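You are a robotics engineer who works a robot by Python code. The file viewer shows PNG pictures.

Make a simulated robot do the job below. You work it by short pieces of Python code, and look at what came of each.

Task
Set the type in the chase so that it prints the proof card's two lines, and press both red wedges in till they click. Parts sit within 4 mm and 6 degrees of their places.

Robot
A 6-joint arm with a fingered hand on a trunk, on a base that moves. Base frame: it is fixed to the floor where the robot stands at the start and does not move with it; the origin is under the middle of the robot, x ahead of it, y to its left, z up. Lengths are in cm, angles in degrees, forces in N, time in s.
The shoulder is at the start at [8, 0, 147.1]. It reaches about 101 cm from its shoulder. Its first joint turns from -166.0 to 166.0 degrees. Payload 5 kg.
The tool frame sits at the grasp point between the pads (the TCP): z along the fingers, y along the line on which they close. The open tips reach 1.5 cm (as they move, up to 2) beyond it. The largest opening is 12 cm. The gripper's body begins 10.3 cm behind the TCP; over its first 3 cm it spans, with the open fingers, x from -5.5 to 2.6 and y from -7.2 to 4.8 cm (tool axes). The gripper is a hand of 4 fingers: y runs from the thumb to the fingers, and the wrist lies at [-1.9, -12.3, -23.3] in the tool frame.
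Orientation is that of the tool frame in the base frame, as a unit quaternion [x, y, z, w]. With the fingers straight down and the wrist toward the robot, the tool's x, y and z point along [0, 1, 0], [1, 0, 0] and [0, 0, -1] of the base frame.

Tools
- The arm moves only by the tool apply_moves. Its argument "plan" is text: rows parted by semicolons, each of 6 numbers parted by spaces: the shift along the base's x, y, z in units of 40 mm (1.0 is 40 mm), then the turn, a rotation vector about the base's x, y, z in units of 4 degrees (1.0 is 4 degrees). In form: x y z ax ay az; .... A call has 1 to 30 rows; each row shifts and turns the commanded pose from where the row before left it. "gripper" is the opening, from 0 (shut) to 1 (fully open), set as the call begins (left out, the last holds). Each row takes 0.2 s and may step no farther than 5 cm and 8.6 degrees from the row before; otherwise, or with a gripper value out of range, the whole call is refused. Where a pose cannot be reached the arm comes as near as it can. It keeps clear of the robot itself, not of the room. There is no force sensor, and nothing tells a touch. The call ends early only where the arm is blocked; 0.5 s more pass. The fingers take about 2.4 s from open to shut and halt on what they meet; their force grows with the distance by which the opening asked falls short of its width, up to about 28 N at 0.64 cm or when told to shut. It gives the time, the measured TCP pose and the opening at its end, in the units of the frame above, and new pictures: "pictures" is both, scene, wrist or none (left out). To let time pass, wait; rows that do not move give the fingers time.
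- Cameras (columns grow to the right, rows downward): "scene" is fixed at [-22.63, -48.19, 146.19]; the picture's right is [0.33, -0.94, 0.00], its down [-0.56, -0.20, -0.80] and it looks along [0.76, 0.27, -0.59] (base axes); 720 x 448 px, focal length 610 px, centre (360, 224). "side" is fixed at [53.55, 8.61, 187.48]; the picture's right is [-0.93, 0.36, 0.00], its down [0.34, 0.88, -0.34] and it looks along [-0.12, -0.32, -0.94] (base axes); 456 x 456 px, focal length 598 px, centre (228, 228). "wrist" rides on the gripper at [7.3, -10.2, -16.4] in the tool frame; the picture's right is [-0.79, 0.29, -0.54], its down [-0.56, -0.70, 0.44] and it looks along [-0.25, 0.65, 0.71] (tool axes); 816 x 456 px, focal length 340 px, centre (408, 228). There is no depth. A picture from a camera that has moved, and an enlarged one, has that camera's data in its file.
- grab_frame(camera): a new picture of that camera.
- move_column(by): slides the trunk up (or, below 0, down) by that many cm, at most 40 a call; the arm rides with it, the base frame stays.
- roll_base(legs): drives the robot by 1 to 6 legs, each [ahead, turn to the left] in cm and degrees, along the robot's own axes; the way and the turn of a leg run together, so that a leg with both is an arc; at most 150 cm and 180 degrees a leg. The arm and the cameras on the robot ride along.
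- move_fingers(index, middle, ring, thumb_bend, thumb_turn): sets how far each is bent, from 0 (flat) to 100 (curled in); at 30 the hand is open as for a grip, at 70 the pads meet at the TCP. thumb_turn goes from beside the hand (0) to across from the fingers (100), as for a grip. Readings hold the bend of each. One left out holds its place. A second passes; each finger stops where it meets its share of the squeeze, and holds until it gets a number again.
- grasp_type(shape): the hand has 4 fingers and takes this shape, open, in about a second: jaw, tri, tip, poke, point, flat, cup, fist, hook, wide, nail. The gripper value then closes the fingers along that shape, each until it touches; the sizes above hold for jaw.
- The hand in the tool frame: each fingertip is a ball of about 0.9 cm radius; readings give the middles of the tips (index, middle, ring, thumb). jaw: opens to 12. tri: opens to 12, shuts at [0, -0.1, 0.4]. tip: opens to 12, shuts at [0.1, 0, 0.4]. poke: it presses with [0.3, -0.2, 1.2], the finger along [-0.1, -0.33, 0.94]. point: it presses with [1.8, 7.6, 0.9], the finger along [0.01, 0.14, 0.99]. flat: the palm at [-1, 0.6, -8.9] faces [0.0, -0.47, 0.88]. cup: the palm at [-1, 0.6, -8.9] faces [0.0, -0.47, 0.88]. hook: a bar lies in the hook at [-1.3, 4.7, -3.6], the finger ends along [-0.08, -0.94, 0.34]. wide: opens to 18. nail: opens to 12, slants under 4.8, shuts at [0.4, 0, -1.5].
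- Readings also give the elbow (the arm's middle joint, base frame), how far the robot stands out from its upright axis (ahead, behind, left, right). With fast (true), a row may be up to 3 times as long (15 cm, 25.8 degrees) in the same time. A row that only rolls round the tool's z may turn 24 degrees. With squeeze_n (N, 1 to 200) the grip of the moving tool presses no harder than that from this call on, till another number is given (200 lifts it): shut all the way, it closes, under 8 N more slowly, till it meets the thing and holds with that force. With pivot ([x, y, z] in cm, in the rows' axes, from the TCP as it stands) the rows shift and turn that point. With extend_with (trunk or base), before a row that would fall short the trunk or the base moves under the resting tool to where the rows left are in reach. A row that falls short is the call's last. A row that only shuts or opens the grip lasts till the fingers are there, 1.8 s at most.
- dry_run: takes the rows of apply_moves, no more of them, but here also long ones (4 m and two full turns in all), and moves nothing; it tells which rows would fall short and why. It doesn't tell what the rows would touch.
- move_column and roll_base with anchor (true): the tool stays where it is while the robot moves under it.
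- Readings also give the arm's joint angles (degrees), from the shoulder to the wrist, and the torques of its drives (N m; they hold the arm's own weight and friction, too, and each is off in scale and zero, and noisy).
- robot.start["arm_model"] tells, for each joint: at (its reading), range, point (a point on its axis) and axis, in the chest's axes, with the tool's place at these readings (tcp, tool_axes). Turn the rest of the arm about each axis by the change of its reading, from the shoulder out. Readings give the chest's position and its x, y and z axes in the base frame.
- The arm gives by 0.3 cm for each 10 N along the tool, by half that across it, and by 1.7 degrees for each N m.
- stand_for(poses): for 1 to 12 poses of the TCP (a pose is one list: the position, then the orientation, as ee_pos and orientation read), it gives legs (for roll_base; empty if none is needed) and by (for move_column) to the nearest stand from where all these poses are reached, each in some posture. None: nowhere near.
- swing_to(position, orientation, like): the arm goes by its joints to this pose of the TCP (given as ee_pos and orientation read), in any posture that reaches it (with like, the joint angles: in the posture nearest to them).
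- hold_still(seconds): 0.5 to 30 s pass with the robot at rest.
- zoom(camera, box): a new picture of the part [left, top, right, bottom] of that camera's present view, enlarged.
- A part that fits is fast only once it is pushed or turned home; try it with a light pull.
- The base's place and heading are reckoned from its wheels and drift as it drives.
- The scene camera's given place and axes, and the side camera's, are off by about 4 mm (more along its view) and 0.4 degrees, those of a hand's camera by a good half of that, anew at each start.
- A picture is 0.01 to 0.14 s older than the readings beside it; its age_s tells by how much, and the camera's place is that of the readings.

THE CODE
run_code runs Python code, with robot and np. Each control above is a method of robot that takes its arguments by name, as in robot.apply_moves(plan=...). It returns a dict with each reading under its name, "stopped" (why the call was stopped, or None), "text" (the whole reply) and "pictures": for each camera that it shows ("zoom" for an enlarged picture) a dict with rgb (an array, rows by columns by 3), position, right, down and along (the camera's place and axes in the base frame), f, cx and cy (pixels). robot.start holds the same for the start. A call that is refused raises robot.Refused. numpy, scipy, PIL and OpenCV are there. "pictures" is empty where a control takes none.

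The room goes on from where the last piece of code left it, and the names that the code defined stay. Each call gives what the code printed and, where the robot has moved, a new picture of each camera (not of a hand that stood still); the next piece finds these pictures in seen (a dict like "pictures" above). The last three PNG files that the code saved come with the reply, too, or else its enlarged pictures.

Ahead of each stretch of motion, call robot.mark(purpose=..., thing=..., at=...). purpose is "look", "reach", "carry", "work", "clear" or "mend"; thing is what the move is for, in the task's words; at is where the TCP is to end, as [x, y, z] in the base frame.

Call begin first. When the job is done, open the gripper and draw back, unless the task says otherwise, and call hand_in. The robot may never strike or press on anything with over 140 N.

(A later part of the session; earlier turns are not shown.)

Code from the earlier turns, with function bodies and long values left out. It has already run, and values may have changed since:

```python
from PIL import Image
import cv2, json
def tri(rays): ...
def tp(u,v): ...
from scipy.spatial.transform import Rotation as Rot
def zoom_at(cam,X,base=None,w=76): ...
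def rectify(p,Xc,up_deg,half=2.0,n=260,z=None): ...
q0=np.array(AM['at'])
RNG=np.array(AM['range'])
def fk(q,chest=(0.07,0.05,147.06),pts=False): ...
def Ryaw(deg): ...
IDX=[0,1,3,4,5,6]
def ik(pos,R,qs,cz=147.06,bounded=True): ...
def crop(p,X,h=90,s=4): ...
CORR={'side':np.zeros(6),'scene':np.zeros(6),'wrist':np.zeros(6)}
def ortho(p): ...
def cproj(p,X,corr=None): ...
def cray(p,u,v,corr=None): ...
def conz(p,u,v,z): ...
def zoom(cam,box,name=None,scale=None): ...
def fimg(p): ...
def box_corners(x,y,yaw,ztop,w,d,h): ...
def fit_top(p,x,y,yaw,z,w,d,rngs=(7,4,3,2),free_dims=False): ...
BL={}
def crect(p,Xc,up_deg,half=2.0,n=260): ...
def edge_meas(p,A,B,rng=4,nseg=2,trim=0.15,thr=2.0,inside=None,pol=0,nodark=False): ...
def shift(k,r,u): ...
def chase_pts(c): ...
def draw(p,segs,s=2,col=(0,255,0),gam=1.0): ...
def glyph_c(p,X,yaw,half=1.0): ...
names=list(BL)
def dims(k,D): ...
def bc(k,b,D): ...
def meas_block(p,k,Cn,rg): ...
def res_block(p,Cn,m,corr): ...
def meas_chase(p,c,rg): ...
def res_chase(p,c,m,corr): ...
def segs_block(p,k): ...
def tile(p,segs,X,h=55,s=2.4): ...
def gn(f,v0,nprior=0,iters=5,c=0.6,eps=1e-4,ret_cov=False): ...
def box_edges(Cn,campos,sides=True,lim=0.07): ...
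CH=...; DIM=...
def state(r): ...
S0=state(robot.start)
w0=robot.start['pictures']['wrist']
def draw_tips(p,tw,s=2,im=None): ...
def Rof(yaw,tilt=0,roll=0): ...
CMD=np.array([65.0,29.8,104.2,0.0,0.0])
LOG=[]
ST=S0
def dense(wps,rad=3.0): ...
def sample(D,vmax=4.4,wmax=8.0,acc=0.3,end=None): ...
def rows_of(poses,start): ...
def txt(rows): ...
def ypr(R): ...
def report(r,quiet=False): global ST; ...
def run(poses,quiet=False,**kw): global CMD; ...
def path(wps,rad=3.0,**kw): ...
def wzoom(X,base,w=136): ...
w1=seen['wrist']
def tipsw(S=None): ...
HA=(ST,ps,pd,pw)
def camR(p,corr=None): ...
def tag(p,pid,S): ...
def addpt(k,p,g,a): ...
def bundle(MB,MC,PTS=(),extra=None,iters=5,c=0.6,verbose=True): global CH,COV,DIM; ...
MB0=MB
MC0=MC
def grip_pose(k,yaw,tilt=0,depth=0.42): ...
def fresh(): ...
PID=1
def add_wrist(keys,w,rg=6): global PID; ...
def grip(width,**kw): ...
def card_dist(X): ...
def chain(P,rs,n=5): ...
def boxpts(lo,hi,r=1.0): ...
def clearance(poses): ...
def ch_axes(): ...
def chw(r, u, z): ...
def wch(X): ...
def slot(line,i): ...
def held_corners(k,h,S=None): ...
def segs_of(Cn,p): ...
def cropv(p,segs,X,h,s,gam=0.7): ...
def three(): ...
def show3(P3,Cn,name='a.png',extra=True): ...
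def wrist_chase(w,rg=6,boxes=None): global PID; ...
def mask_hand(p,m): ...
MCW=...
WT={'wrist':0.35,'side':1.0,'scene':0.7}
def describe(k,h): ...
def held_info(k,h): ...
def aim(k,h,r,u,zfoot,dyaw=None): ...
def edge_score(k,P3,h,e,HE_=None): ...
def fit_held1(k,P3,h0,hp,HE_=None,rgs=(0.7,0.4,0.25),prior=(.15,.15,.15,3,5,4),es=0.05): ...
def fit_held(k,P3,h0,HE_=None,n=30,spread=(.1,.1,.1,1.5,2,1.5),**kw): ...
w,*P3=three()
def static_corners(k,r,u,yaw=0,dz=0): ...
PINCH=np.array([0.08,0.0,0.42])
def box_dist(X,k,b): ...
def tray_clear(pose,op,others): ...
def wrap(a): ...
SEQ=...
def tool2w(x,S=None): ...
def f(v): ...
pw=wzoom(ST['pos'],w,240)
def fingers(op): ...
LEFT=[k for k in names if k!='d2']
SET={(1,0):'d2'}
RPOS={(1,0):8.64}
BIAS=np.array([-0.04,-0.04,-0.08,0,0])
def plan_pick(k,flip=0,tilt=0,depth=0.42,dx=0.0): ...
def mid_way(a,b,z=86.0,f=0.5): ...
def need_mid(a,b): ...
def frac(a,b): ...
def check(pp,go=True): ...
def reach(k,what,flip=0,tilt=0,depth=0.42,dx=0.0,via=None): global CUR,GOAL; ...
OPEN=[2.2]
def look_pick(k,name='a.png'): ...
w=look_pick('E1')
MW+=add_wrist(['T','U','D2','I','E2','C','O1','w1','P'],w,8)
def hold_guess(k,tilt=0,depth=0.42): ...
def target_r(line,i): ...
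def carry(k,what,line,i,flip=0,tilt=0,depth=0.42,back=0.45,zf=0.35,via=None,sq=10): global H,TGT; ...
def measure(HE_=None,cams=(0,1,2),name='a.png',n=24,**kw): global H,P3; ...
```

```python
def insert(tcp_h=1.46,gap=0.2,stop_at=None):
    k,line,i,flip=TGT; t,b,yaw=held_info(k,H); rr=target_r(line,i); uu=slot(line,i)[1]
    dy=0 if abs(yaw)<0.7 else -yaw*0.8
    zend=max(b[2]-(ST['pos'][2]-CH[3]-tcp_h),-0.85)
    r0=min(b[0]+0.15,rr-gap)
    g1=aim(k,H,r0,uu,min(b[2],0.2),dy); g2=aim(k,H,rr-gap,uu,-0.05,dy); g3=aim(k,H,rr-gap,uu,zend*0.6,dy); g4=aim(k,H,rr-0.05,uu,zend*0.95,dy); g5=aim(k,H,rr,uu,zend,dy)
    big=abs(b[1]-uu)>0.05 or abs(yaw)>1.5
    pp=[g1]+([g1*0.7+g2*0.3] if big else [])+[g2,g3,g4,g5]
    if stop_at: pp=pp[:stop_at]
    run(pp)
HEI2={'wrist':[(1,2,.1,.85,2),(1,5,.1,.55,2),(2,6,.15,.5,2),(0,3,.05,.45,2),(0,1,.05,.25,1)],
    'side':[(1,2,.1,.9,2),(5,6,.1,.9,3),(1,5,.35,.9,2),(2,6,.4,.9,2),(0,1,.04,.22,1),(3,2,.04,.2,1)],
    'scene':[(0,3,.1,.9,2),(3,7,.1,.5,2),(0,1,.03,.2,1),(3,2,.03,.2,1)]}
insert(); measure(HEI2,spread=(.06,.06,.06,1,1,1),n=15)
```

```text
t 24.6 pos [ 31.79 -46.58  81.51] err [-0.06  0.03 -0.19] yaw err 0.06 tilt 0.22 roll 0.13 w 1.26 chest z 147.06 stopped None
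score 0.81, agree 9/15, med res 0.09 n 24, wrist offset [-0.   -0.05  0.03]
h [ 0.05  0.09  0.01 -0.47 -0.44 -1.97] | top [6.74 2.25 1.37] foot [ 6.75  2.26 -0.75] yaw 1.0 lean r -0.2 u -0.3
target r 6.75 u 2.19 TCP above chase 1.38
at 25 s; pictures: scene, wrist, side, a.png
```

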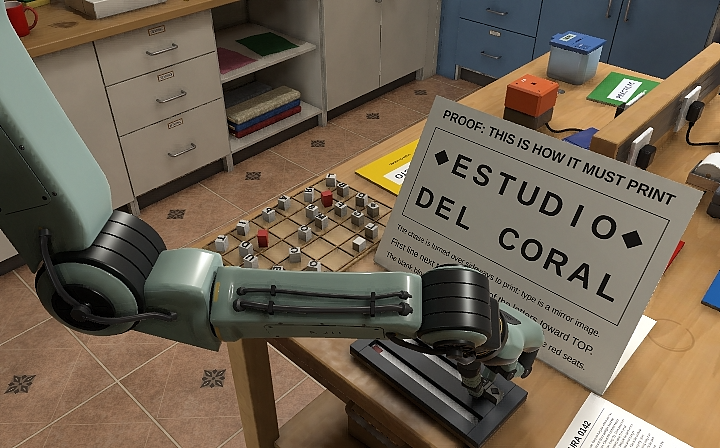

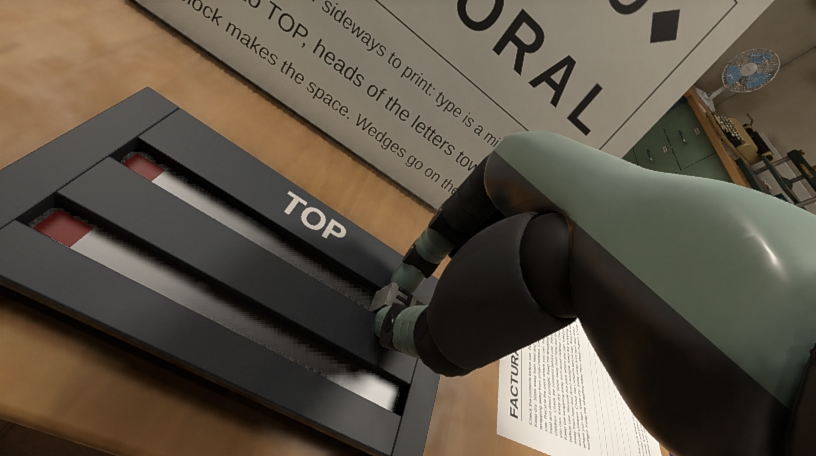

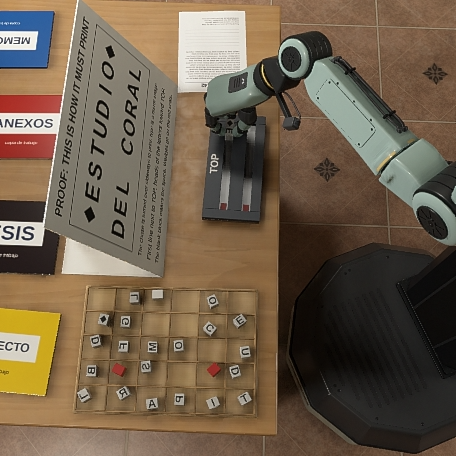

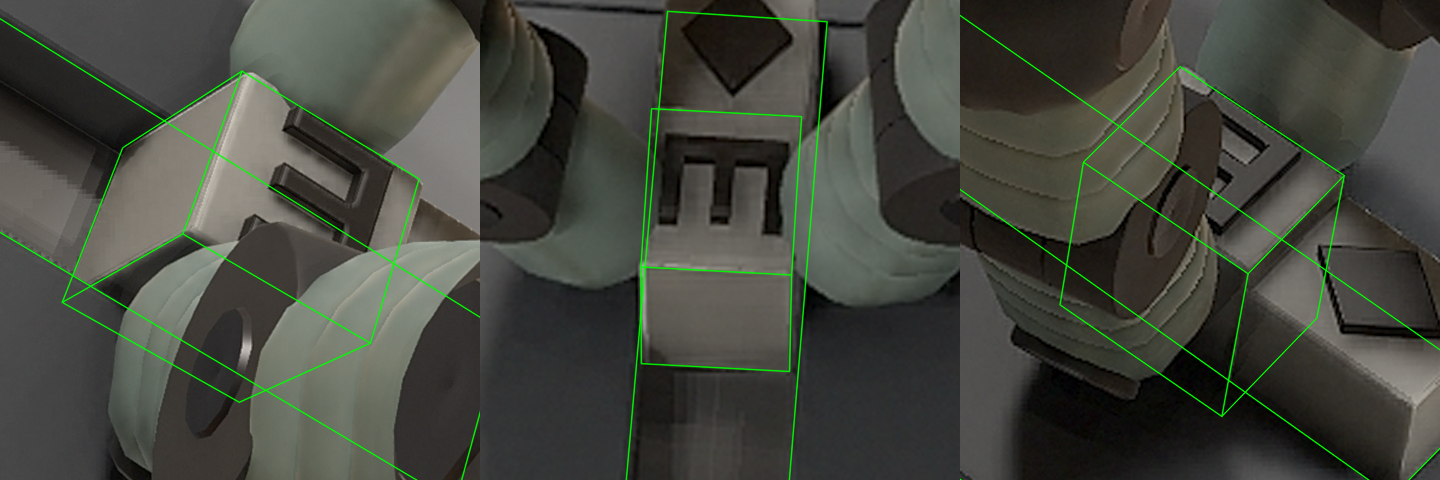

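```python
def fit_set(k,r0,u0,pics,E=None):
    v=np.array([r0,u0,0.,0.]); 
    E=E or {'side':[(1,2,.1,.9,2),(5,6,.1,.9,2),(0,1,.1,.9,2),(3,2,.1,.9,2)],'scene':[(0,1,.1,.9,2),(3,2,.05,.3,1)],'wrist':[(1,2,.1,.9,2),(0,1,.1,.9,2),(0,3,.1,.6,2),(1,5,.1,.45,1),(2,6,.1,.4,1)]}
    v0=v.copy()
    def cs(v): return static_corners(k,v[0],v[1],v[2],v[3])
    for rg in (0.8,0.5,0.3):
        Cn=cs(v); M=[]
        for p in pics:
            ms=[]; ppm=p['f']/np.linalg.norm(Cn[0]-p['position'])/10
            for i,j,s0,s1,n in E[p['cam']]:
                for s,uv,nn,g in edge_meas(p,Cn[i]+s0*(Cn[j]-Cn[i]),Cn[i]+s1*(Cn[j]-Cn[i]),max(1.5,round(rg*ppm*2)/2),n,0.0,thr=1.5):
                    ms.append((i,j,s0+s*(s1-s0),uv[0],uv[1],nn[0],nn[1],min(1,g/8)))
            M.append((p,np.array(ms).reshape(-1,8)))
        v,r=gn(lambda v:np.r_[np.concatenate([res_block(p,cs(v),m,None)*WT[p['cam']]*(0.4 if p['cam']=='wrist' else 1) for p,m in M]),(v-v0)/[.2,.1,2,.1]*0.5],v,4,6)
    return v,np.median(abs(r))
def release(what,op=2.3):
    k,line,i,flip=TGT; t,b,yaw=held_info(k,H)
    assert b[2]<-0.3,'not in the channel'
    robot.mark(purpose='clear',thing=what,at=list(CMD[:3]+[0,0,3.5]))
    grip(op); OPEN[0]=op
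    w,*P=three(); v,e=fit_set(k,b[0],b[1],P[1:2] if not flip else P[2:]); print('set',k,v.round(2),'res %.2f'%e)
    SET[(line,i)]=k; RPOS[(line,i)]=v[0]
    Cn=static_corners(k,*v); X=Cn.mean(0)
    Image.fromarray(np.hstack([cropv(p,segs_of(Cn,p),X,hh,s) for p,hh,s in zip(P,(200,100,133),(0.9,1.8,1.354))])).save('r.png')
g,op=plan_pick('S')
release('type: E of line one',op)
reach('S','type: S'); w=look_pick('S')
```

```text
S open 1.95 dy -0.12 clear 0.05 [(0.05, 'w2'), (1.09, 'M')]
t 26.1 pos [ 31.79 -46.61  81.51] err [-0.06  0.   -0.19] yaw err 0.06 tilt 0.16 roll 0.04 w 2.04 chest z 147.06 stopped None
set E1 [ 6.73  2.22  0.21 -0.01] res 0.11
S open 1.95 dy -0.12 clear 0.05 [(0.05, 'w2'), (1.09, 'M')]
17 rows; card clearance 5.7; every row is in reach
t 30.0 pos [62.   -8.97 81.01] err [-0.06 -0.17 -0.17] yaw err 0.07 tilt -0.18 roll 0.14 w 2.02 chest z 147.06 stopped None
sort top in tool [ 0.24  0.12 -0.09] wanted [0.08 0.12 0.  ] model shift [ 0.02  0.03 -1.06] tips [[0.2, 1.9, 0.45], [-0.04, -1.88, 0.39]]
at 30 s; pictures: scene, wrist, side, r.png, a.png
```

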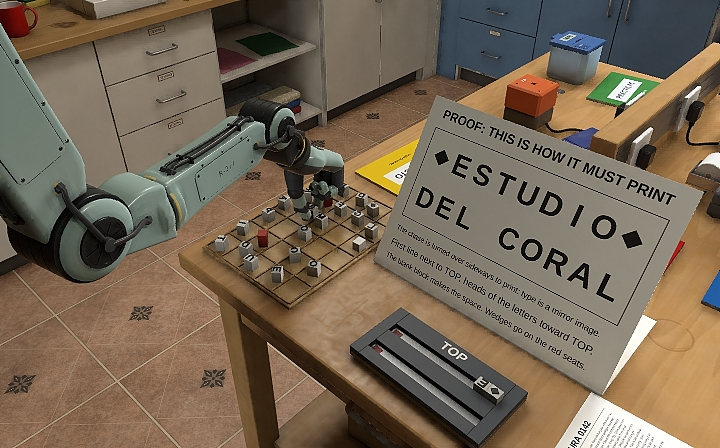

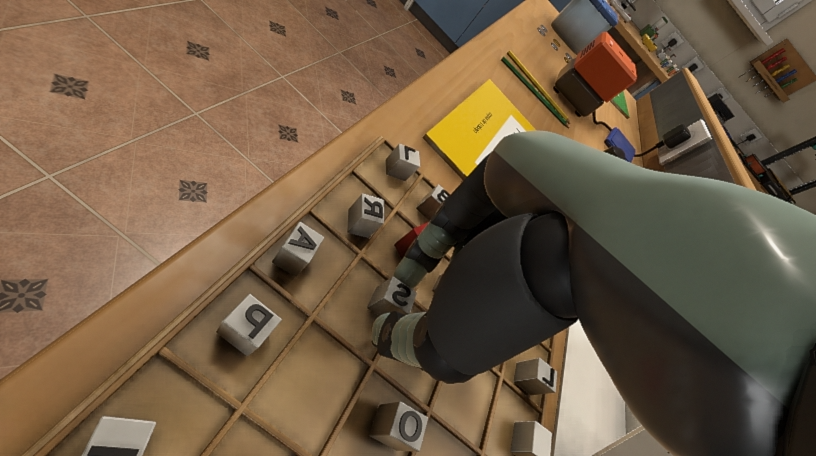

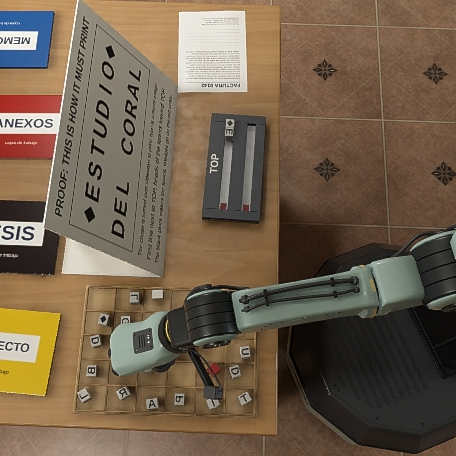

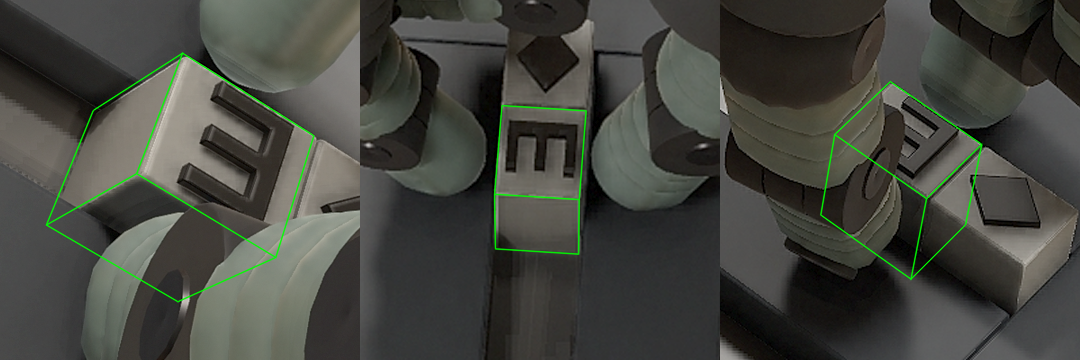

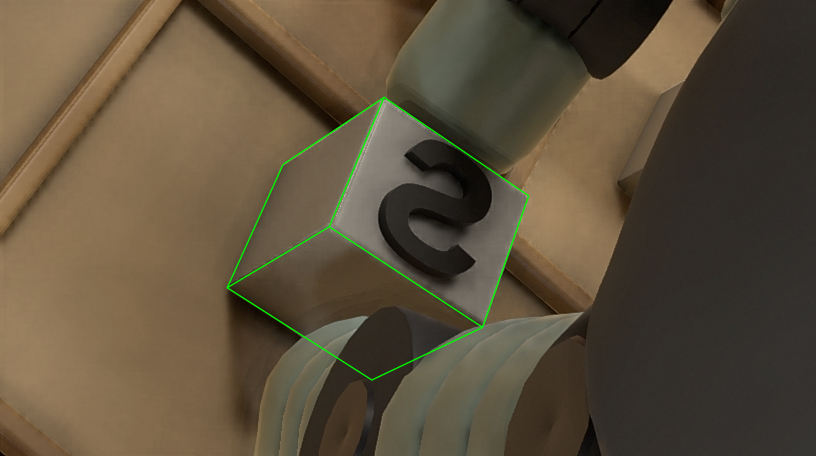

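```python
BPICK=np.array([-0.065,-0.12,-0.09,0,0]); BSET=np.array([-0.08,0.04,-0.11,0,0])
def hold_guess(k,tilt=0,depth=0.42):
    R=Rot.from_euler('y',-tilt,degrees=True)
    return np.r_[PINCH+R.apply([0,0,-depth])+[-0.03,0.06,0],0.5,-tilt,-1.0]
BIAS=BSET
carry('S','type: S',1,2)
measure()
```

```text
t 31.3 pos [61.98 -8.96 80.98] err [-0.08 -0.16 -0.2 ] yaw err 0.07 tilt -0.18 roll 0.14 w 1.35 chest z 147.06 stopped None
17 rows; card clearance 5.9; every row is in reach
t 35.1 pos [ 32.82 -44.53  82.53] err [-0.06 -0.04 -0.18] yaw err -0.10 tilt 0.12 roll 0.20 w 1.3 chest z 147.06 stopped None
score 0.78, agree 3/24, med res 0.19 n 38, wrist offset [-0.13 -0.02 -0.03]
h [ 0.26  0.09 -0.17 -0.77 -1.11 -1.54] | top [4.24 2.3  2.57] foot [4.27 2.32 0.46] yaw 0.4 lean r -1.0 u -0.6
target r 4.83 u 2.19 TCP above chase 2.40
at 35 s; pictures: scene, wrist, side, a.png
```

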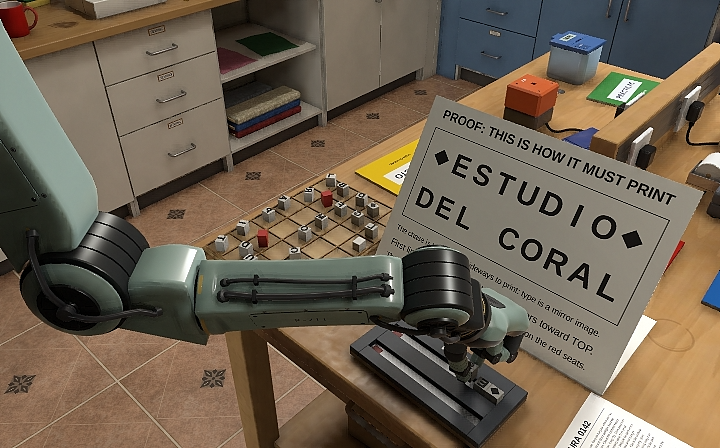

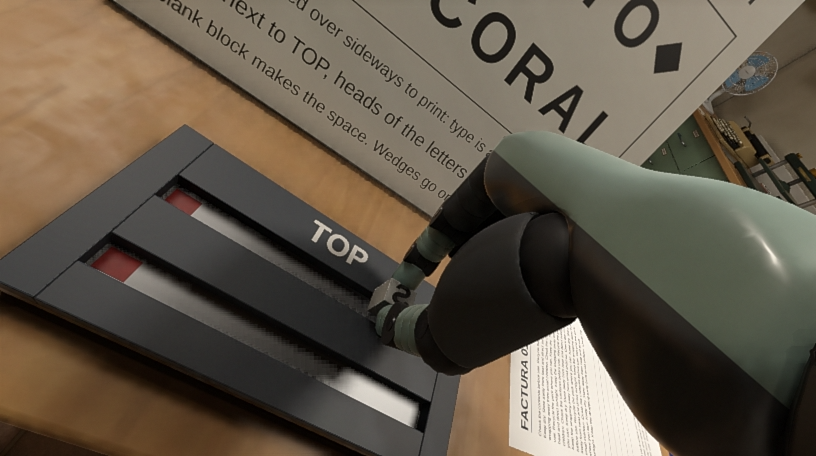

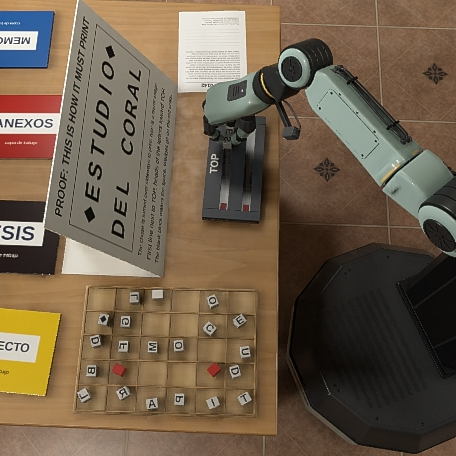

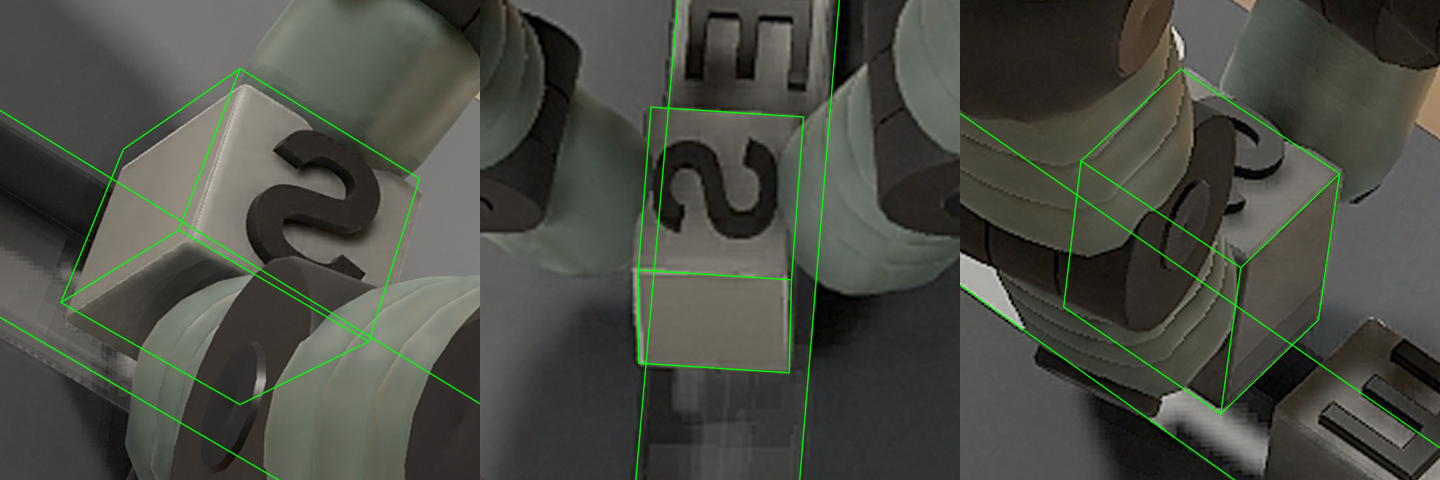

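```python
def reg_wrist(w,p0,boxes=None):
    """pose error of this stop from the chase's edges; tags the pictures"""
    ps=wrist_chase(w,boxes=boxes); pid=PID; tag(p0,pid,ST); key=('p',pid); e=np.zeros(6)
    for rg in (12,5,3):
        CORR[key]=e; M=[(p,mask_set(p,mask_hand(p,meas_chase(p,CH,rg)))) for p in ps]
        def f(v):
            cc={k:CORR[k] for k in ('side','scene','wrist')}; cc[key]=v
            return np.r_[np.concatenate([res_chase(p,CH,m,cc)*0.3 for p,m in M if len(m)]),v/[.07,.07,.07,.15,.15,.15]*0.5]
        e,r=gn(f,e,6,6,c=1.5 if rg>10 else 0.5)
    del CORR[key]
    R,t=camR(p0); Re=Rot.from_rotvec(np.radians(e[3:])).as_matrix()
    ST['pos']=ST['pos']+e[:3]; ST['R']=Re@ST['R']
    c0=p0['tcp']; p0['position']=c0+Re@(np.array(p0['position'])-c0)+e[:3]; p0['R0']=Re@p0['R0']
    print('pose fix',e.round(2),'n',len(r),'med %.2f'%np.median(abs(r)))
def mask_set(p,m):
    if not len(m): return m
    keep=np.ones(len(m),bool)
    for (l,i),k in SET.items():
        hull=cv2.convexHull(cproj(p,static_corners(k,RPOS[(l,i)],slot(l,i)[1])).astype(np.float32))
        keep&=np.array([cv2.pointPolygonTest(hull,(float(u),float(v)),True)<-8 for u,v in m[:,3:5]])
    return m[keep]
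def measure(HE_=None,cams=(0,1,2),name='a.png',n=30,reg=True,**kw):
    global H,P3
    w,*P3=three(); k=TGT[0]
    if reg: reg_wrist(w,P3[0])
    H=fit_held(k,[P3[c] for c in cams],H,HE_,n=n,es=0.025 if reg else 0.05,**kw); describe(k,H); print('target r %.2f u %.2f'%(target_r(*TGT[1:3]),slot(*TGT[1:3])[1]),'TCP above chase %.2f'%(ST['pos'][2]-CH[3]))
    Cn=held_corners(k,H); X=Cn.mean(0)
    Image.fromarray(np.hstack([cropv(p,segs_of(Cn,p)+chase_pts(CH)[4:],X,hh,s) for p,hh,s in zip(P3,(200,75,100),(1.2,3.2,2.4))])).save(name)
ST=dict(ST); H=np.array([0.15,0.09,-0.13,0,0,-1.]); measure()
```

```text
pose fix [ 0.08  0.    0.07  0.06 -0.13 -0.1 ] n 52 med 0.20
score 0.77, agree 14/30, med res 0.18 n 38, wrist offset [-0.04 -0.03  0.01]
h [ 0.22  0.03 -0.11 -0.42 -1.13 -1.62] | top [4.24 2.31 2.58] foot [4.27 2.32 0.46] yaw 0.4 lean r -0.9 u -0.3
target r 4.83 u 2.19 TCP above chase 2.47
at 35 s; pictures: a.png
```

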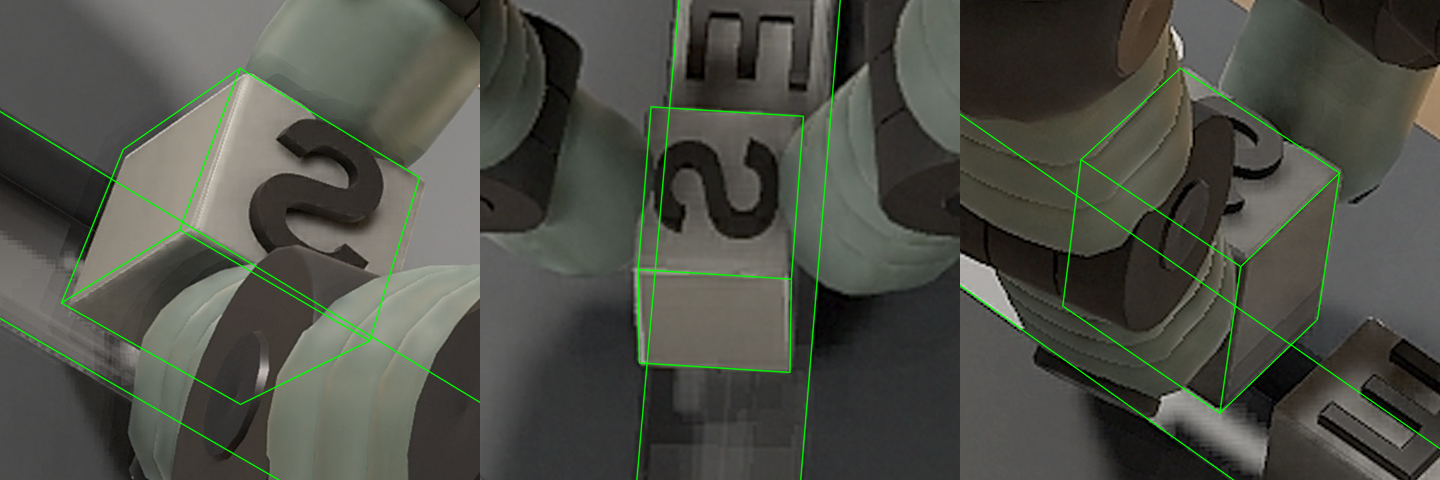

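```python
def to_mouth(zf=0.1,gap=0.25,du=0):
    k,line,i,flip=TGT; t,b,yaw=held_info(k,H); rr=target_r(line,i); uu=slot(line,i)[1]
    g=aim(k,H,rr-gap,uu+du,zf,0 if abs(yaw)<0.7 else -yaw*0.8); run([CMD+(g-CMD)*np.array([.8,.8,.6,.8,.8]),g])
to_mouth(); measure()
```

```text
t 35.9 pos [ 32.49 -44.78  82.28] err [-0.13 -0.06 -0.06] yaw err -0.10 tilt -0.04 roll 0.16 w 1.32 chest z 147.06 stopped None
pose fix [-0.02 -0.11  0.02 -0.02 -0.06 -0.14] n 56 med 0.20
score 0.72, agree 10/30, med res 0.23 n 36, wrist offset [-0.04 -0.02  0.  ]
h [ 0.47  0.13 -0.07 -0.55 -0.63  0.63] | top [4.5  2.19 2.23] foot [4.53 2.21 0.12] yaw -1.9 lean r -0.7 u -0.4
target r 4.83 u 2.19 TCP above chase 2.17
at 36 s; pictures: scene, wrist, side, a.png
```

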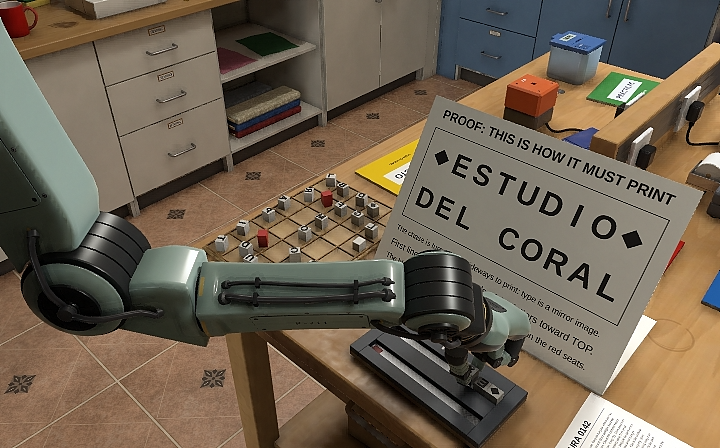

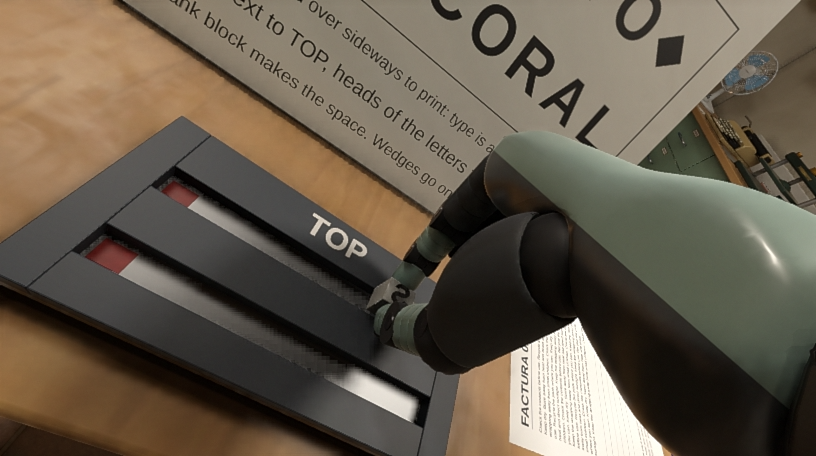

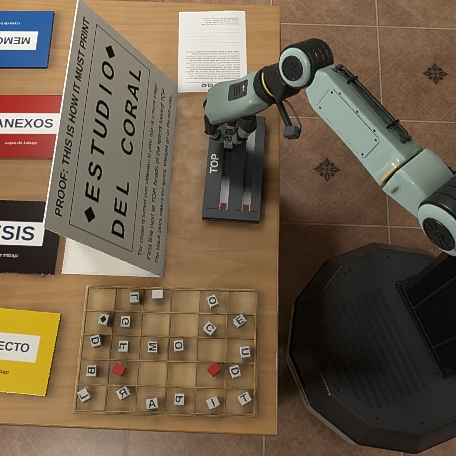

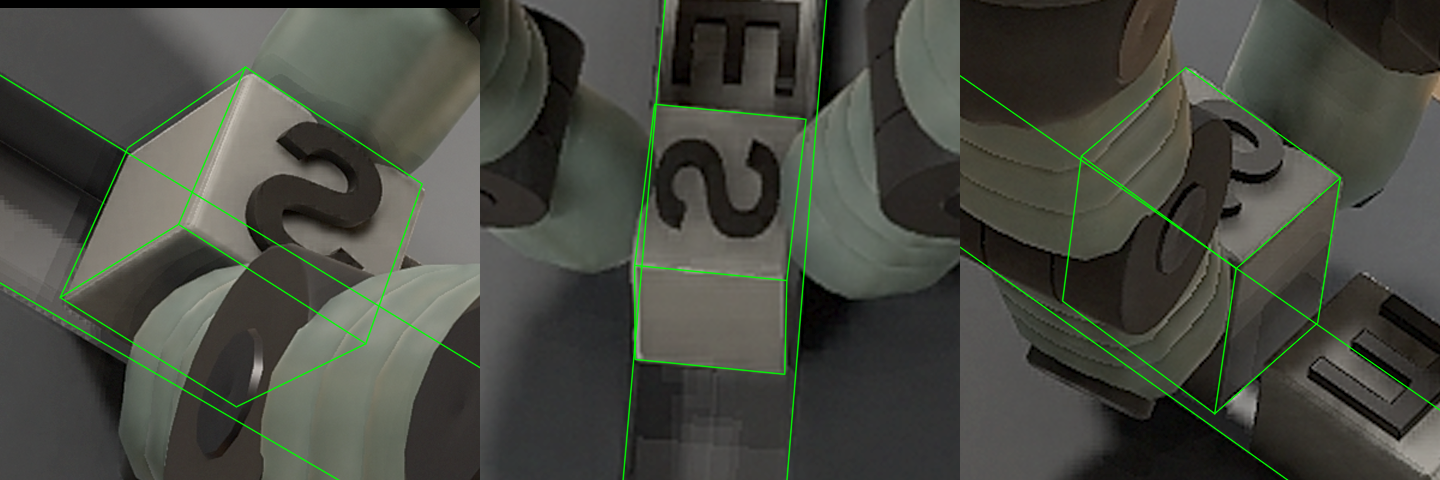

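```python
def refresh(w):
    """tool pose at rest, from the wrist picture's place"""
    Rc=ortho(w); ST['R']=Rc@RCAM.T; ST['pos']=np.array(w['position'])-ST['R']@TCAM
RCAM=S0['R'].T@ortho(w0); TCAM=S0['R'].T@(np.array(w0['position'])-S0['pos']); print(TCAM)
def three():
    r=robot.grab_frame(camera='wrist'); w=r['pictures']['wrist']; w['cam']='wrist'
    a=ST['pos'].copy(); refresh(w)
    if np.abs(ST['pos']-a).max()>0.06: print('settled by',(ST['pos']-a).round(2))
    X=ST['pos']+ST['R']@[0,0,1]
    return w,zoom('wrist',[328,262,464,338]),zoom_at('side',X),zoom_at('scene',X)
insert(); H[:3]=[0.25,0.05,-0.1]; measure(HEI2,spread=(.08,.06,.06,1,1,1),n=21)
```

```text
[  7.3  -10.28 -16.42]
t 37.3 pos [ 32.49 -45.08  81.59] err [ 0.   -0.08 -0.05] yaw err -0.01 tilt 0.12 roll 0.19 w 1.42 chest z 147.06 stopped None
settled by [ 0.04 -0.03  0.09]
pose fix [ 0.01 -0.01 -0.05 -0.01  0.02 -0.02] n 58 med 0.18
score 0.86, agree 16/21, med res 0.13 n 26, wrist offset [0. 0. 0.]
h [ 0.31  0.03 -0.02  2.21 -0.88  0.58] | top [4.84 2.24 1.52] foot [ 4.87  2.16 -0.59] yaw -0.1 lean r -0.7 u 2.2
target r 4.83 u 2.19 TCP above chase 1.50
at 37 s; pictures: scene, wrist, side, a.png
```

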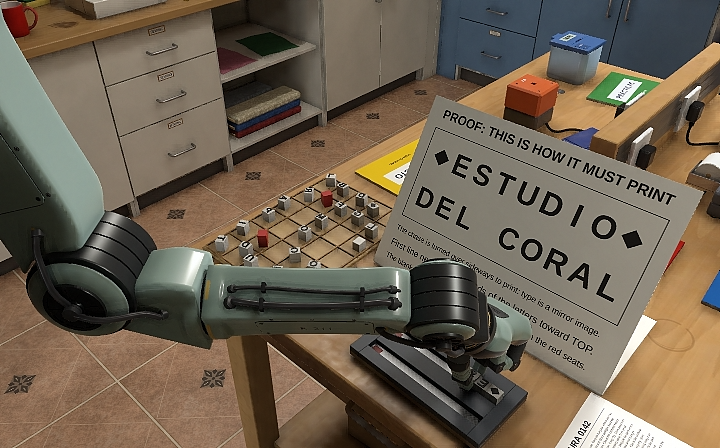

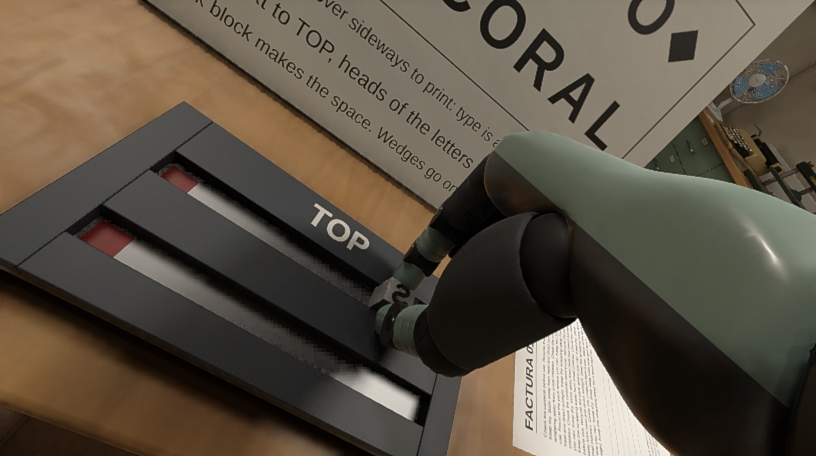

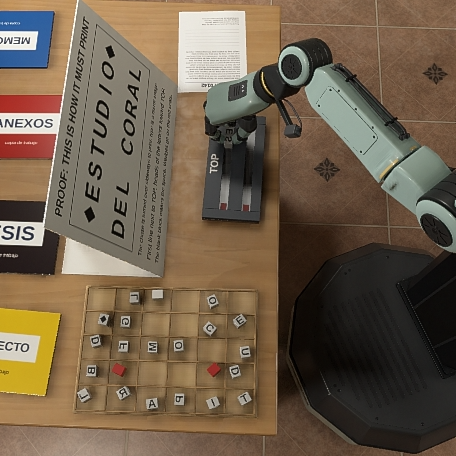

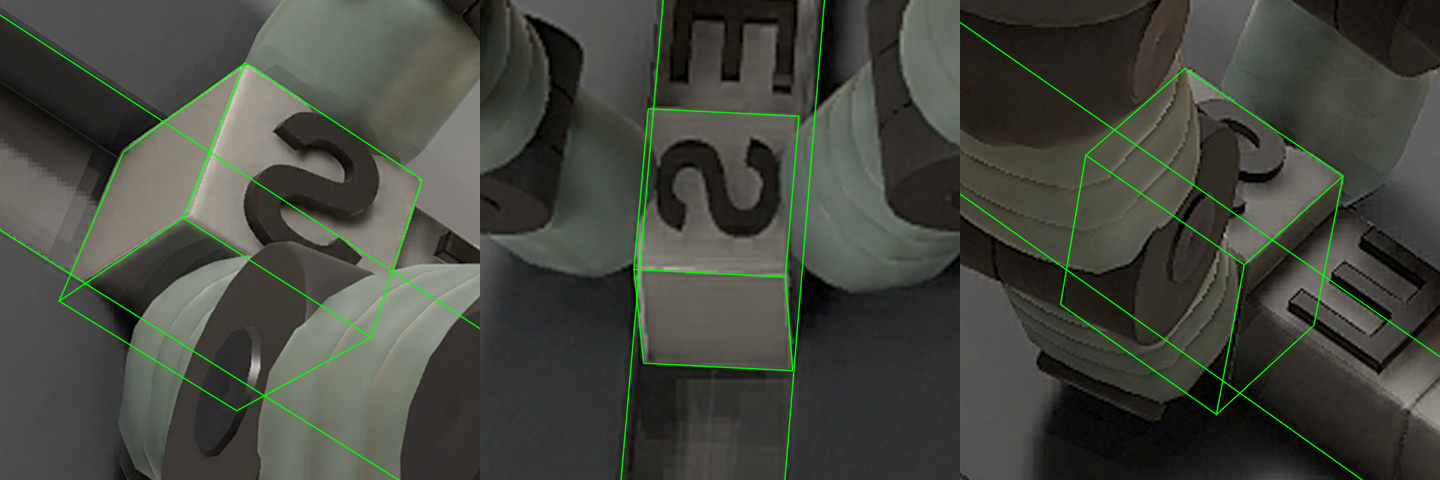

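```python
def nxt(done,k,what,op=None,**kw):
    global BIAS
    g,o=plan_pick(k,**{a:b for a,b in kw.items() if a!='via'})
    release(done,op or o); BIAS=BPICK
    reach(k,what,**kw); BIAS=BSET
    return look_pick(k)
w=nxt('type: S','T','type: T')
```

```text
T open 2.3 dy 0.00 clear 0.36 [(0.48, 'D2'), (2.34, 'w1')]
t 38.5 pos [ 32.47 -45.11  81.62] err [-0.02 -0.11 -0.02] yaw err -0.01 tilt 0.12 roll 0.19 w 2.15 chest z 147.06 stopped None
settled by [ 0.04 -0.03  0.09]
set S [ 4.83  2.17  0.08 -0.  ] res 0.34
T open 2.3 dy 0.00 clear 0.36 [(0.48, 'D2'), (2.34, 'w1')]
17 rows; card clearance 8.2; would fall short: row 9, 10, 11, 12, 13, 14, 15, 16 (row 9: the arm would meet the robot's body; short by 4.4 cm and 5.0 degrees; another posture of the arm reaches the last pose; with extend_with the robot looks for a place from which the rows are in reach)
Traceback (most recent call last):
  File "code36", line 8, in <module>
    w=nxt('type: S','T','type: T')
  File "code36", line 6, in nxt
    reach(k,what,**kw); BIAS=BSET
    ~~~~~^^^^^^^^^^^^^
  File "code28", line 36, in reach
    check(pp)
    ~~~~~^^^^
  File "code28", line 27, in check
    assert 'every row is in reach' in d and c.min()>0.5
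           ^^^^^^^^^^^^^^^^^^^^^^^^^^^^^^^^^^^^^^^^^^^^
AssertionError
at 39 s; pictures: scene, wrist, side, r.png
```

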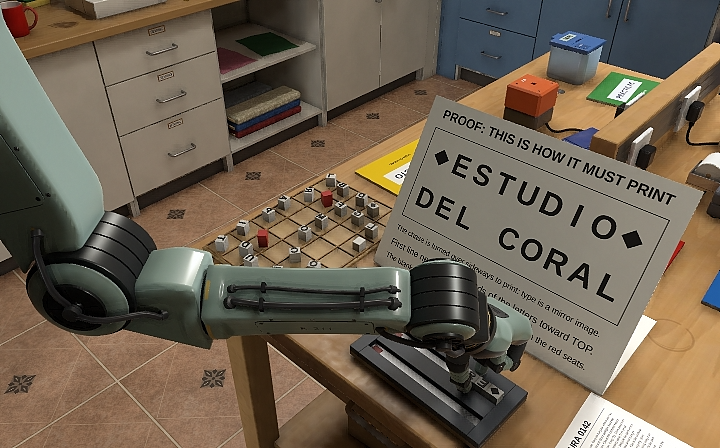

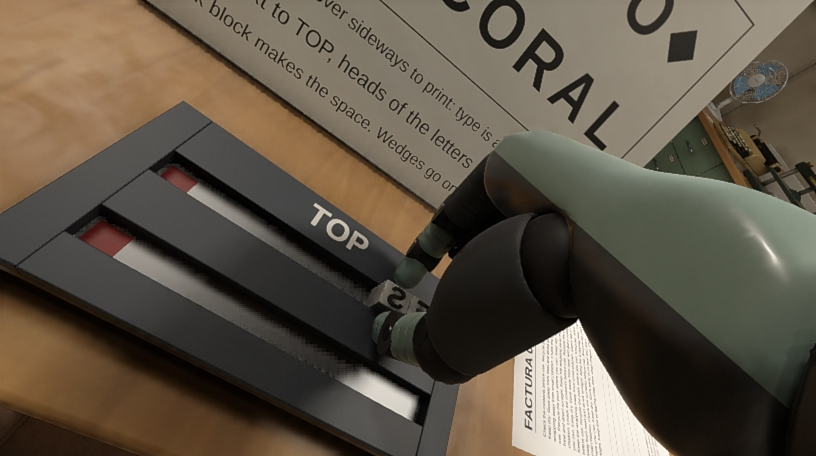

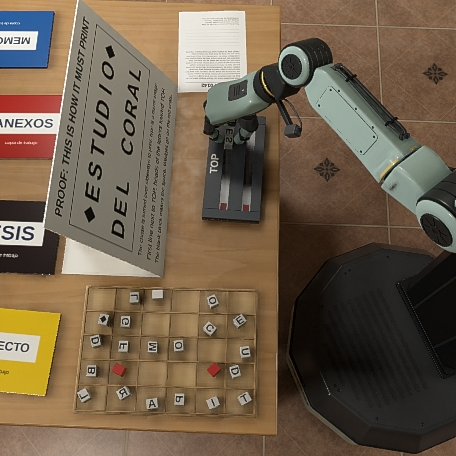

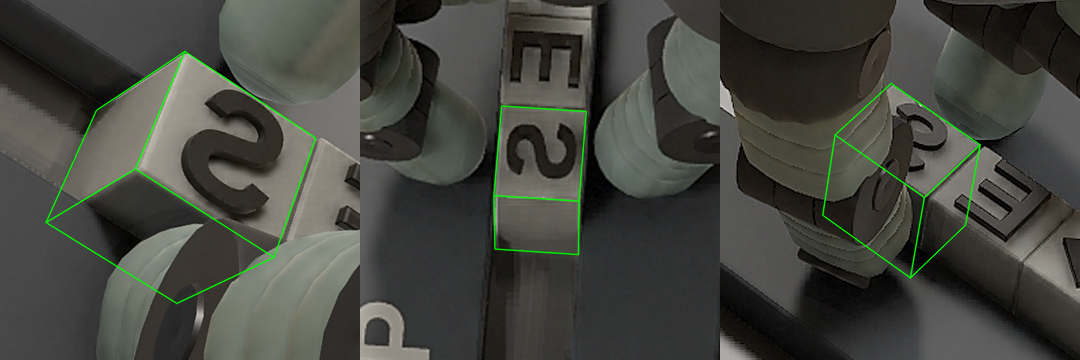

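```python
print([ (S['R'].T@(np.array(p['position'])-S['pos'])).round(2) for S,p in [(S0,w0),(HA[0],w1),(LOG[-1][1],seen['wrist'])]])
def dry(wps):
    return robot.dry_run(plan=txt(rows_of(np.array(wps,float),CMD)))['text'].split('\n')[0]
up_=CMD+[0,0,4,0,0]
def qs_of(poses,cz=None):
    q=ST['q'].copy(); out=[]
    for p in poses:
        q,e=ik(p[:3],Rof(p[3],p[4]),q,cz or ST['chest'][2],False); out.append(np.r_[q[IDX],e])
    return np.array(out)
for k,l,i,fl in SEQ[2:]:
    yw=wrap(BL[k][2]+fl); tl={'L1':-18,'sp':15}.get(k,0); g=grip_pose(k,yw,tl)
    via=[up_,[42,-32,86,-25,0],[54,-14,86,-25,0],[56,-8,86,yw*0.5-12,0],g+[0,0,4.3,0,0],g]
    print(k,round(yw),qs_of(np.array(via))[-2:,:].round(0).tolist(),dry(via)[:230])
```

```text
[array([  7.3 , -10.28, -16.42]), array([  7.26, -10.23, -16.52]), array([  7.3 , -10.28, -16.42])]
T -82 [[-22.0, 1.0, 99.0, -38.0, -106.0, 95.0, 0.0], [-22.0, 1.0, 92.0, -36.0, -101.0, 99.0, 0.0]] every row is in reach
U -13 [[10.0, -19.0, 117.0, -2.0, -62.0, 3.0, 0.0], [10.0, -18.0, 110.0, -2.0, -55.0, 4.0, 0.0]] would fall short: row 5, 6 (row 5: the arm would meet the robot's body; short by 1.4 cm and 1.0 degrees; the last pose is in reach with the trunk moved by -15.0 cm; with extend_with the robot looks for a place from which the rows 
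D2 -5 [[7.0, -15.0, 114.0, 1.0, -63.0, -2.0, 0.0], [7.0, -15.0, 107.0, 2.0, -56.0, -3.0, 0.0]] every row is in reach
I -88 [[-17.0, 10.0, 89.0, -37.0, -106.0, 97.0, 0.0], [-17.0, 10.0, 81.0, -36.0, -100.0, 102.0, 0.0]] every row is in reach
O1 3 [[34.0, -8.0, 108.0, 23.0, -71.0, -39.0, 0.0], [34.0, -8.0, 101.0, 24.0, -65.0, -42.0, 0.0]] every row is in reach
d1 -34 [[17.0, 16.0, 80.0, -12.0, -61.0, 19.0, 0.0], [17.0, 17.0, 72.0, -13.0, -53.0, 21.0, 0.0]] every row is in reach
D1 -5 [[20.0, 20.0, 74.0, 10.0, -59.0, -17.0, 0.0], [20.0, 21.0, 66.0, 11.0, -51.0, -19.0, 0.0]] every row is in reach
E2 106 [[28.0, 12.0, 86.0, 31.0, -121.0, -123.0, 0.0], [28.0, 12.0, 78.0, 29.0, -115.0, -127.0, 0.0]] would fall short: row 5 (row 5: joint 5 at its end (1 is at the shoulder); short by 2.2 cm and 11.0 degrees; another posture of the arm reaches the last pose; with extend_with the robot looks for a place from which the rows are in
L2 10 [[13.0, 26.0, 65.0, 16.0, -57.0, -28.0, 0.0], [13.0, 27.0, 55.0, 18.0, -49.0, -31.0, 0.0]] every row is in reach
sp -108 [[8.0, 9.0, 86.0, -39.0, -89.0, 104.0, 0.0], [8.0, 10.0, 78.0, -39.0, -83.0, 109.0, 0.0]] every row is in reach
C 29 [[31.0, -2.0, 102.0, 32.0, -81.0, -59.0, 0.0], [31.0, -2.0, 95.0, 33.0, -75.0, -63.0, 0.0]] every row is in reach
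O2 -14 [[15.0, -2.0, 103.0, 0.0, -64.0, -0.0, 0.0], [15.0, -2.0, 96.0, 0.0, -56.0, -0.0, 0.0]] every row is in reach
R -80 [[-6.0, 26.0, 65.0, -37.0, -88.0, 86.0, 0.0], [-6.0, 27.0, 55.0, -37.0, -82.0, 91.0, 0.0]] every row is in reach
A -102 [[-10.0, 28.0, 61.0, -35.0, -102.0, 108.0, 0.0], [-10.0, 30.0, 51.0, -34.0, -95.0, 113.0, 0.0]] every row is in reach
L1 -18 [[16.0, 8.0, 89.0, -18.0, -61.0, -0.0, 0.0], [16.0, 9.0, 82.0, -19.0, -54.0, 2.0, 0.0]] every row is in reach
w1 -69 [[-10.0, -1.0, 102.0, -36.0, -93.0, 74.0, 0.0], [-10.0, -1.0, 95.0, -36.0, -87.0, 79.0, 0.0]] every row is in reach
w2 43 [[21.0, 25.0, 67.0, 34.0, -77.0, -68.0, 0.0], [21.0, 26.0, 58.0, 35.0, -70.0, -73.0, 0.0]] every row is in reach
at 39 s; pictures: scene, wrist, side
```

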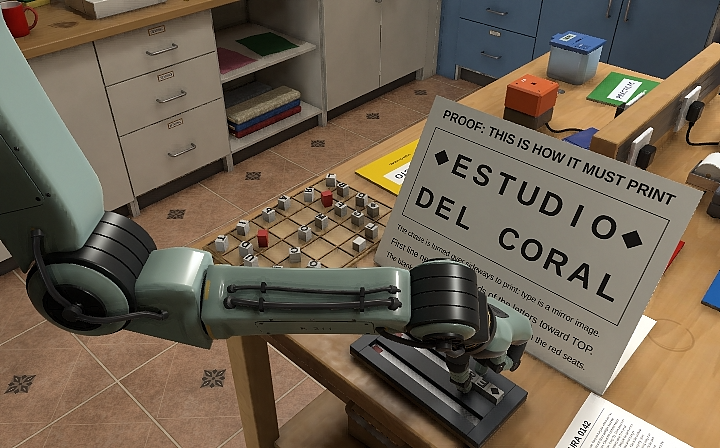

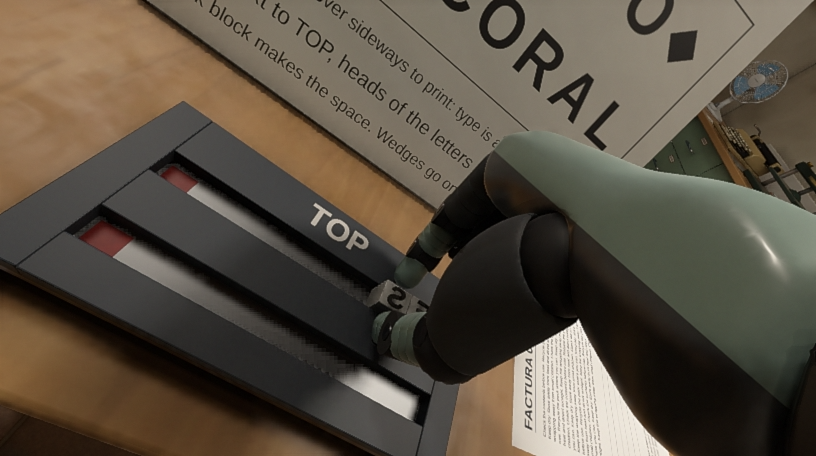

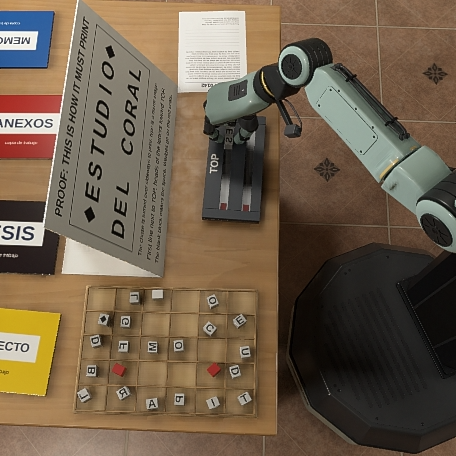

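```python
def solve(pose,cz,n=8):
    q=q0.copy()
    for a in np.linspace(0,1,n): q,e=ik(pose[:3],Rof(pose[3]*a,pose[4]*a),q,cz,False)
    return q,e
def margin(q,e):
    m=np.minimum(q-RNG[:,0],RNG[:,1]-q); m[1]=(q[1]+16.5)*2; m[3]=(q[3]-20)/2; return (m[IDX].min() if e<0.05 else -99)
for cz in (150,152,153.5,155.5):
    print('--- trunk',cz)
    for tl in (-20,-10,0,10,20):
        g=grip_pose('U',BL['U'][2],tl); a=solve(g,cz); b=solve(g+[0,0,3.3,0,0],cz)
        g2=grip_pose('U',BL['U'][2]-180,tl); c=solve(g2+[0,0,3.3,0,0],cz); d=solve(np.r_[chw(*slot(1,4),1.45),CH[2]-180,tl],cz)
        print(tl,'direct',a[0][IDX].round(0),b[0][IDX].round(0),'%.0f %.0f'%(margin(*a),margin(*b)),'| flipped',c[0][1].round(1),'%.0f %.0f'%(margin(*c),margin(*d)))
    out=[]
    for k,l,i,fl in SEQ[2:]:
        if k=='U': continue
        yw=wrap(BL[k][2]+fl); tl={'L1':-18,'sp':15}.get(k,0); g=grip_pose(k,yw,tl)
        out.append('%s %.0f/%.0f'%(k,margin(*solve(g,cz)),margin(*solve(g+[0,0,4,0,0],cz))))
    X=np.r_[chw(*slot(2,2),1.45),CH[2]-180,0]
    print(out,'L2 set %.0f/%.0f'%(margin(*solve(X,cz)),margin(*solve(X+[0,0,3,0,0],cz))))
```

```text
--- trunk 150
-20 direct [  16.   18.   63.   16. -120. -187.] [  16.   17.   70.   17. -126. -185.] -15 -13 | flipped -15.9 1 -99
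-10 direct [  11.   18.   65.   10. -120. -180.] [  11.   17.   72.   11. -126. -178.] -8 -11 | flipped -17.7 -2 -99
0 direct [   7.   18.   64.    4. -119. -173.] [   7.   17.   71.    5. -126. -172.] -4 -11 | flipped -18.5 -4 5
10 direct [   2.   20.   61.   -1. -119. -166.] [   2.   19.   68.   -2. -125. -166.] -4 -10 | flipped -18.2 -3 8
20 direct [  -2.   22.   54.   -7. -118. -159.] [  -2.   21.   63.   -7. -124. -160.] -3 -9 | flipped -17.0 -1 0
['T 18/13', 'D2 5/4', 'I 19/14', 'O1 18/17', 'd1 23/27', 'D1 20/24', 'E2 5/-1', 'L2 13/19', 'sp 26/30', 'C 30/29', 'O2 29/28', 'R 13/19', 'A 11/17', 'L1 28/32', 'w1 32/27', 'w2 15/20'] L2 set 8/1
--- trunk 152
-20 direct [  16.   19.   58.   15. -116. -188.] [  16.   18.   66.   16. -122. -186.] -16 -14 | flipped -15.6 2 -99
-10 direct [  11.   19.   60.   10. -116. -181.] [  11.   17.   68.   10. -122. -179.] -9 -7 | flipped -17.4 -2 -99
0 direct [   7.   19.   59.    4. -115. -173.] [   7.   18.   67.    4. -122. -173.] -1 -7 | flipped -18.2 -3 -99
10 direct [   2.   21.   55.   -1. -115. -166.] [   2.   19.   64.   -2. -121. -166.] 0 -6 | flipped -17.9 -3 1
20 direct [  -2.   24.   48.   -7. -113. -158.] [  -2.   21.   58.   -7. -120. -159.] 2 -5 | flipped -16.6 -0 -4
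['T 21/16', 'D2 6/4', 'I 22/16', 'O1 19/18', 'd1 20/25', 'D1 17/22', 'E2 8/2', 'L2 10/16', 'sp 24/28', 'C 31/30', 'O2 30/28', 'R 9/16', 'A 6/14', 'L1 26/30', 'w1 33/29', 'w2 12/18'] L2 set 7/6
--- trunk 153.5
-20 direct [  16.   21.   53.   15. -113. -189.] [  16.   18.   63.   16. -119. -187.] -17 -15 | flipped -15.3 2 -99
-10 direct [  11.   20.   56.   10. -113. -181.] [  11.   18.   64.   10. -119. -180.] -9 -8 | flipped -17.1 -1 -99
0 direct [   7.   20.   55.    4. -112. -173.] [   7.   18.   64.    4. -119. -173.] -1 -4 | flipped -17.9 -3 -99
10 direct [   2.   22.   51.   -1. -111. -166.] [   2.   20.   60.   -1. -118. -166.] 4 -3 | flipped -17.5 -2 -99
20 direct [  -2.   26.   43.   -6. -109. -158.] [  -2.   22.   54.   -7. -117. -159.] 6 -2 | flipped -16.1 1 -99
['T 23/18', 'D2 7/5', 'I 24/18', 'O1 20/18', 'd1 18/23', 'D1 15/20', 'E2 11/4', 'L2 6/14', 'sp 22/27', 'C 31/30', 'O2 31/29', 'R 6/14', 'A 0/12', 'L1 24/29', 'w1 31/31', 'w2 9/16'] L2 set 1/9
--- trunk 155.5
-20 direct [  16.   22.   47.   15. -108. -190.] [  16.   20.   57.   15. -115. -188.] -18 -16 | flipped -14.7 4 -99
-10 direct [  11.   22.   50.    9. -108. -182.] [  11.   19.   59.   10. -115. -181.] -10 -9 | flipped -16.5 -0 -99
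0 direct [   7.   22.   49.    4. -108. -174.] [   7.   20.   59.    4. -115. -173.] -2 -1 | flipped -17.3 -2 -99
10 direct [   2.   24.   44.   -1. -106. -166.] [   2.   21.   55.   -1. -114. -166.] 6 1 | flipped -16.9 -1 -99
20 direct [  -2.   29.   33.   -6. -103. -157.] [  -2.   24.   48.   -7. -113. -158.] 6 2 | flipped -15.4 2 -99
['T 26/21', 'D2 8/5', 'I 21/21', 'O1 22/19', 'd1 15/21', 'D1 11/18', 'E2 15/7', 'L2 -99/11', 'sp 19/24', 'C 29/31', 'O2 30/30', 'R -99/11', 'A -99/8', 'L1 22/26', 'w1 29/33', 'w2 3/13'] L2 set -99/5
at 39 s; pictures: none, as the robot has not moved
```

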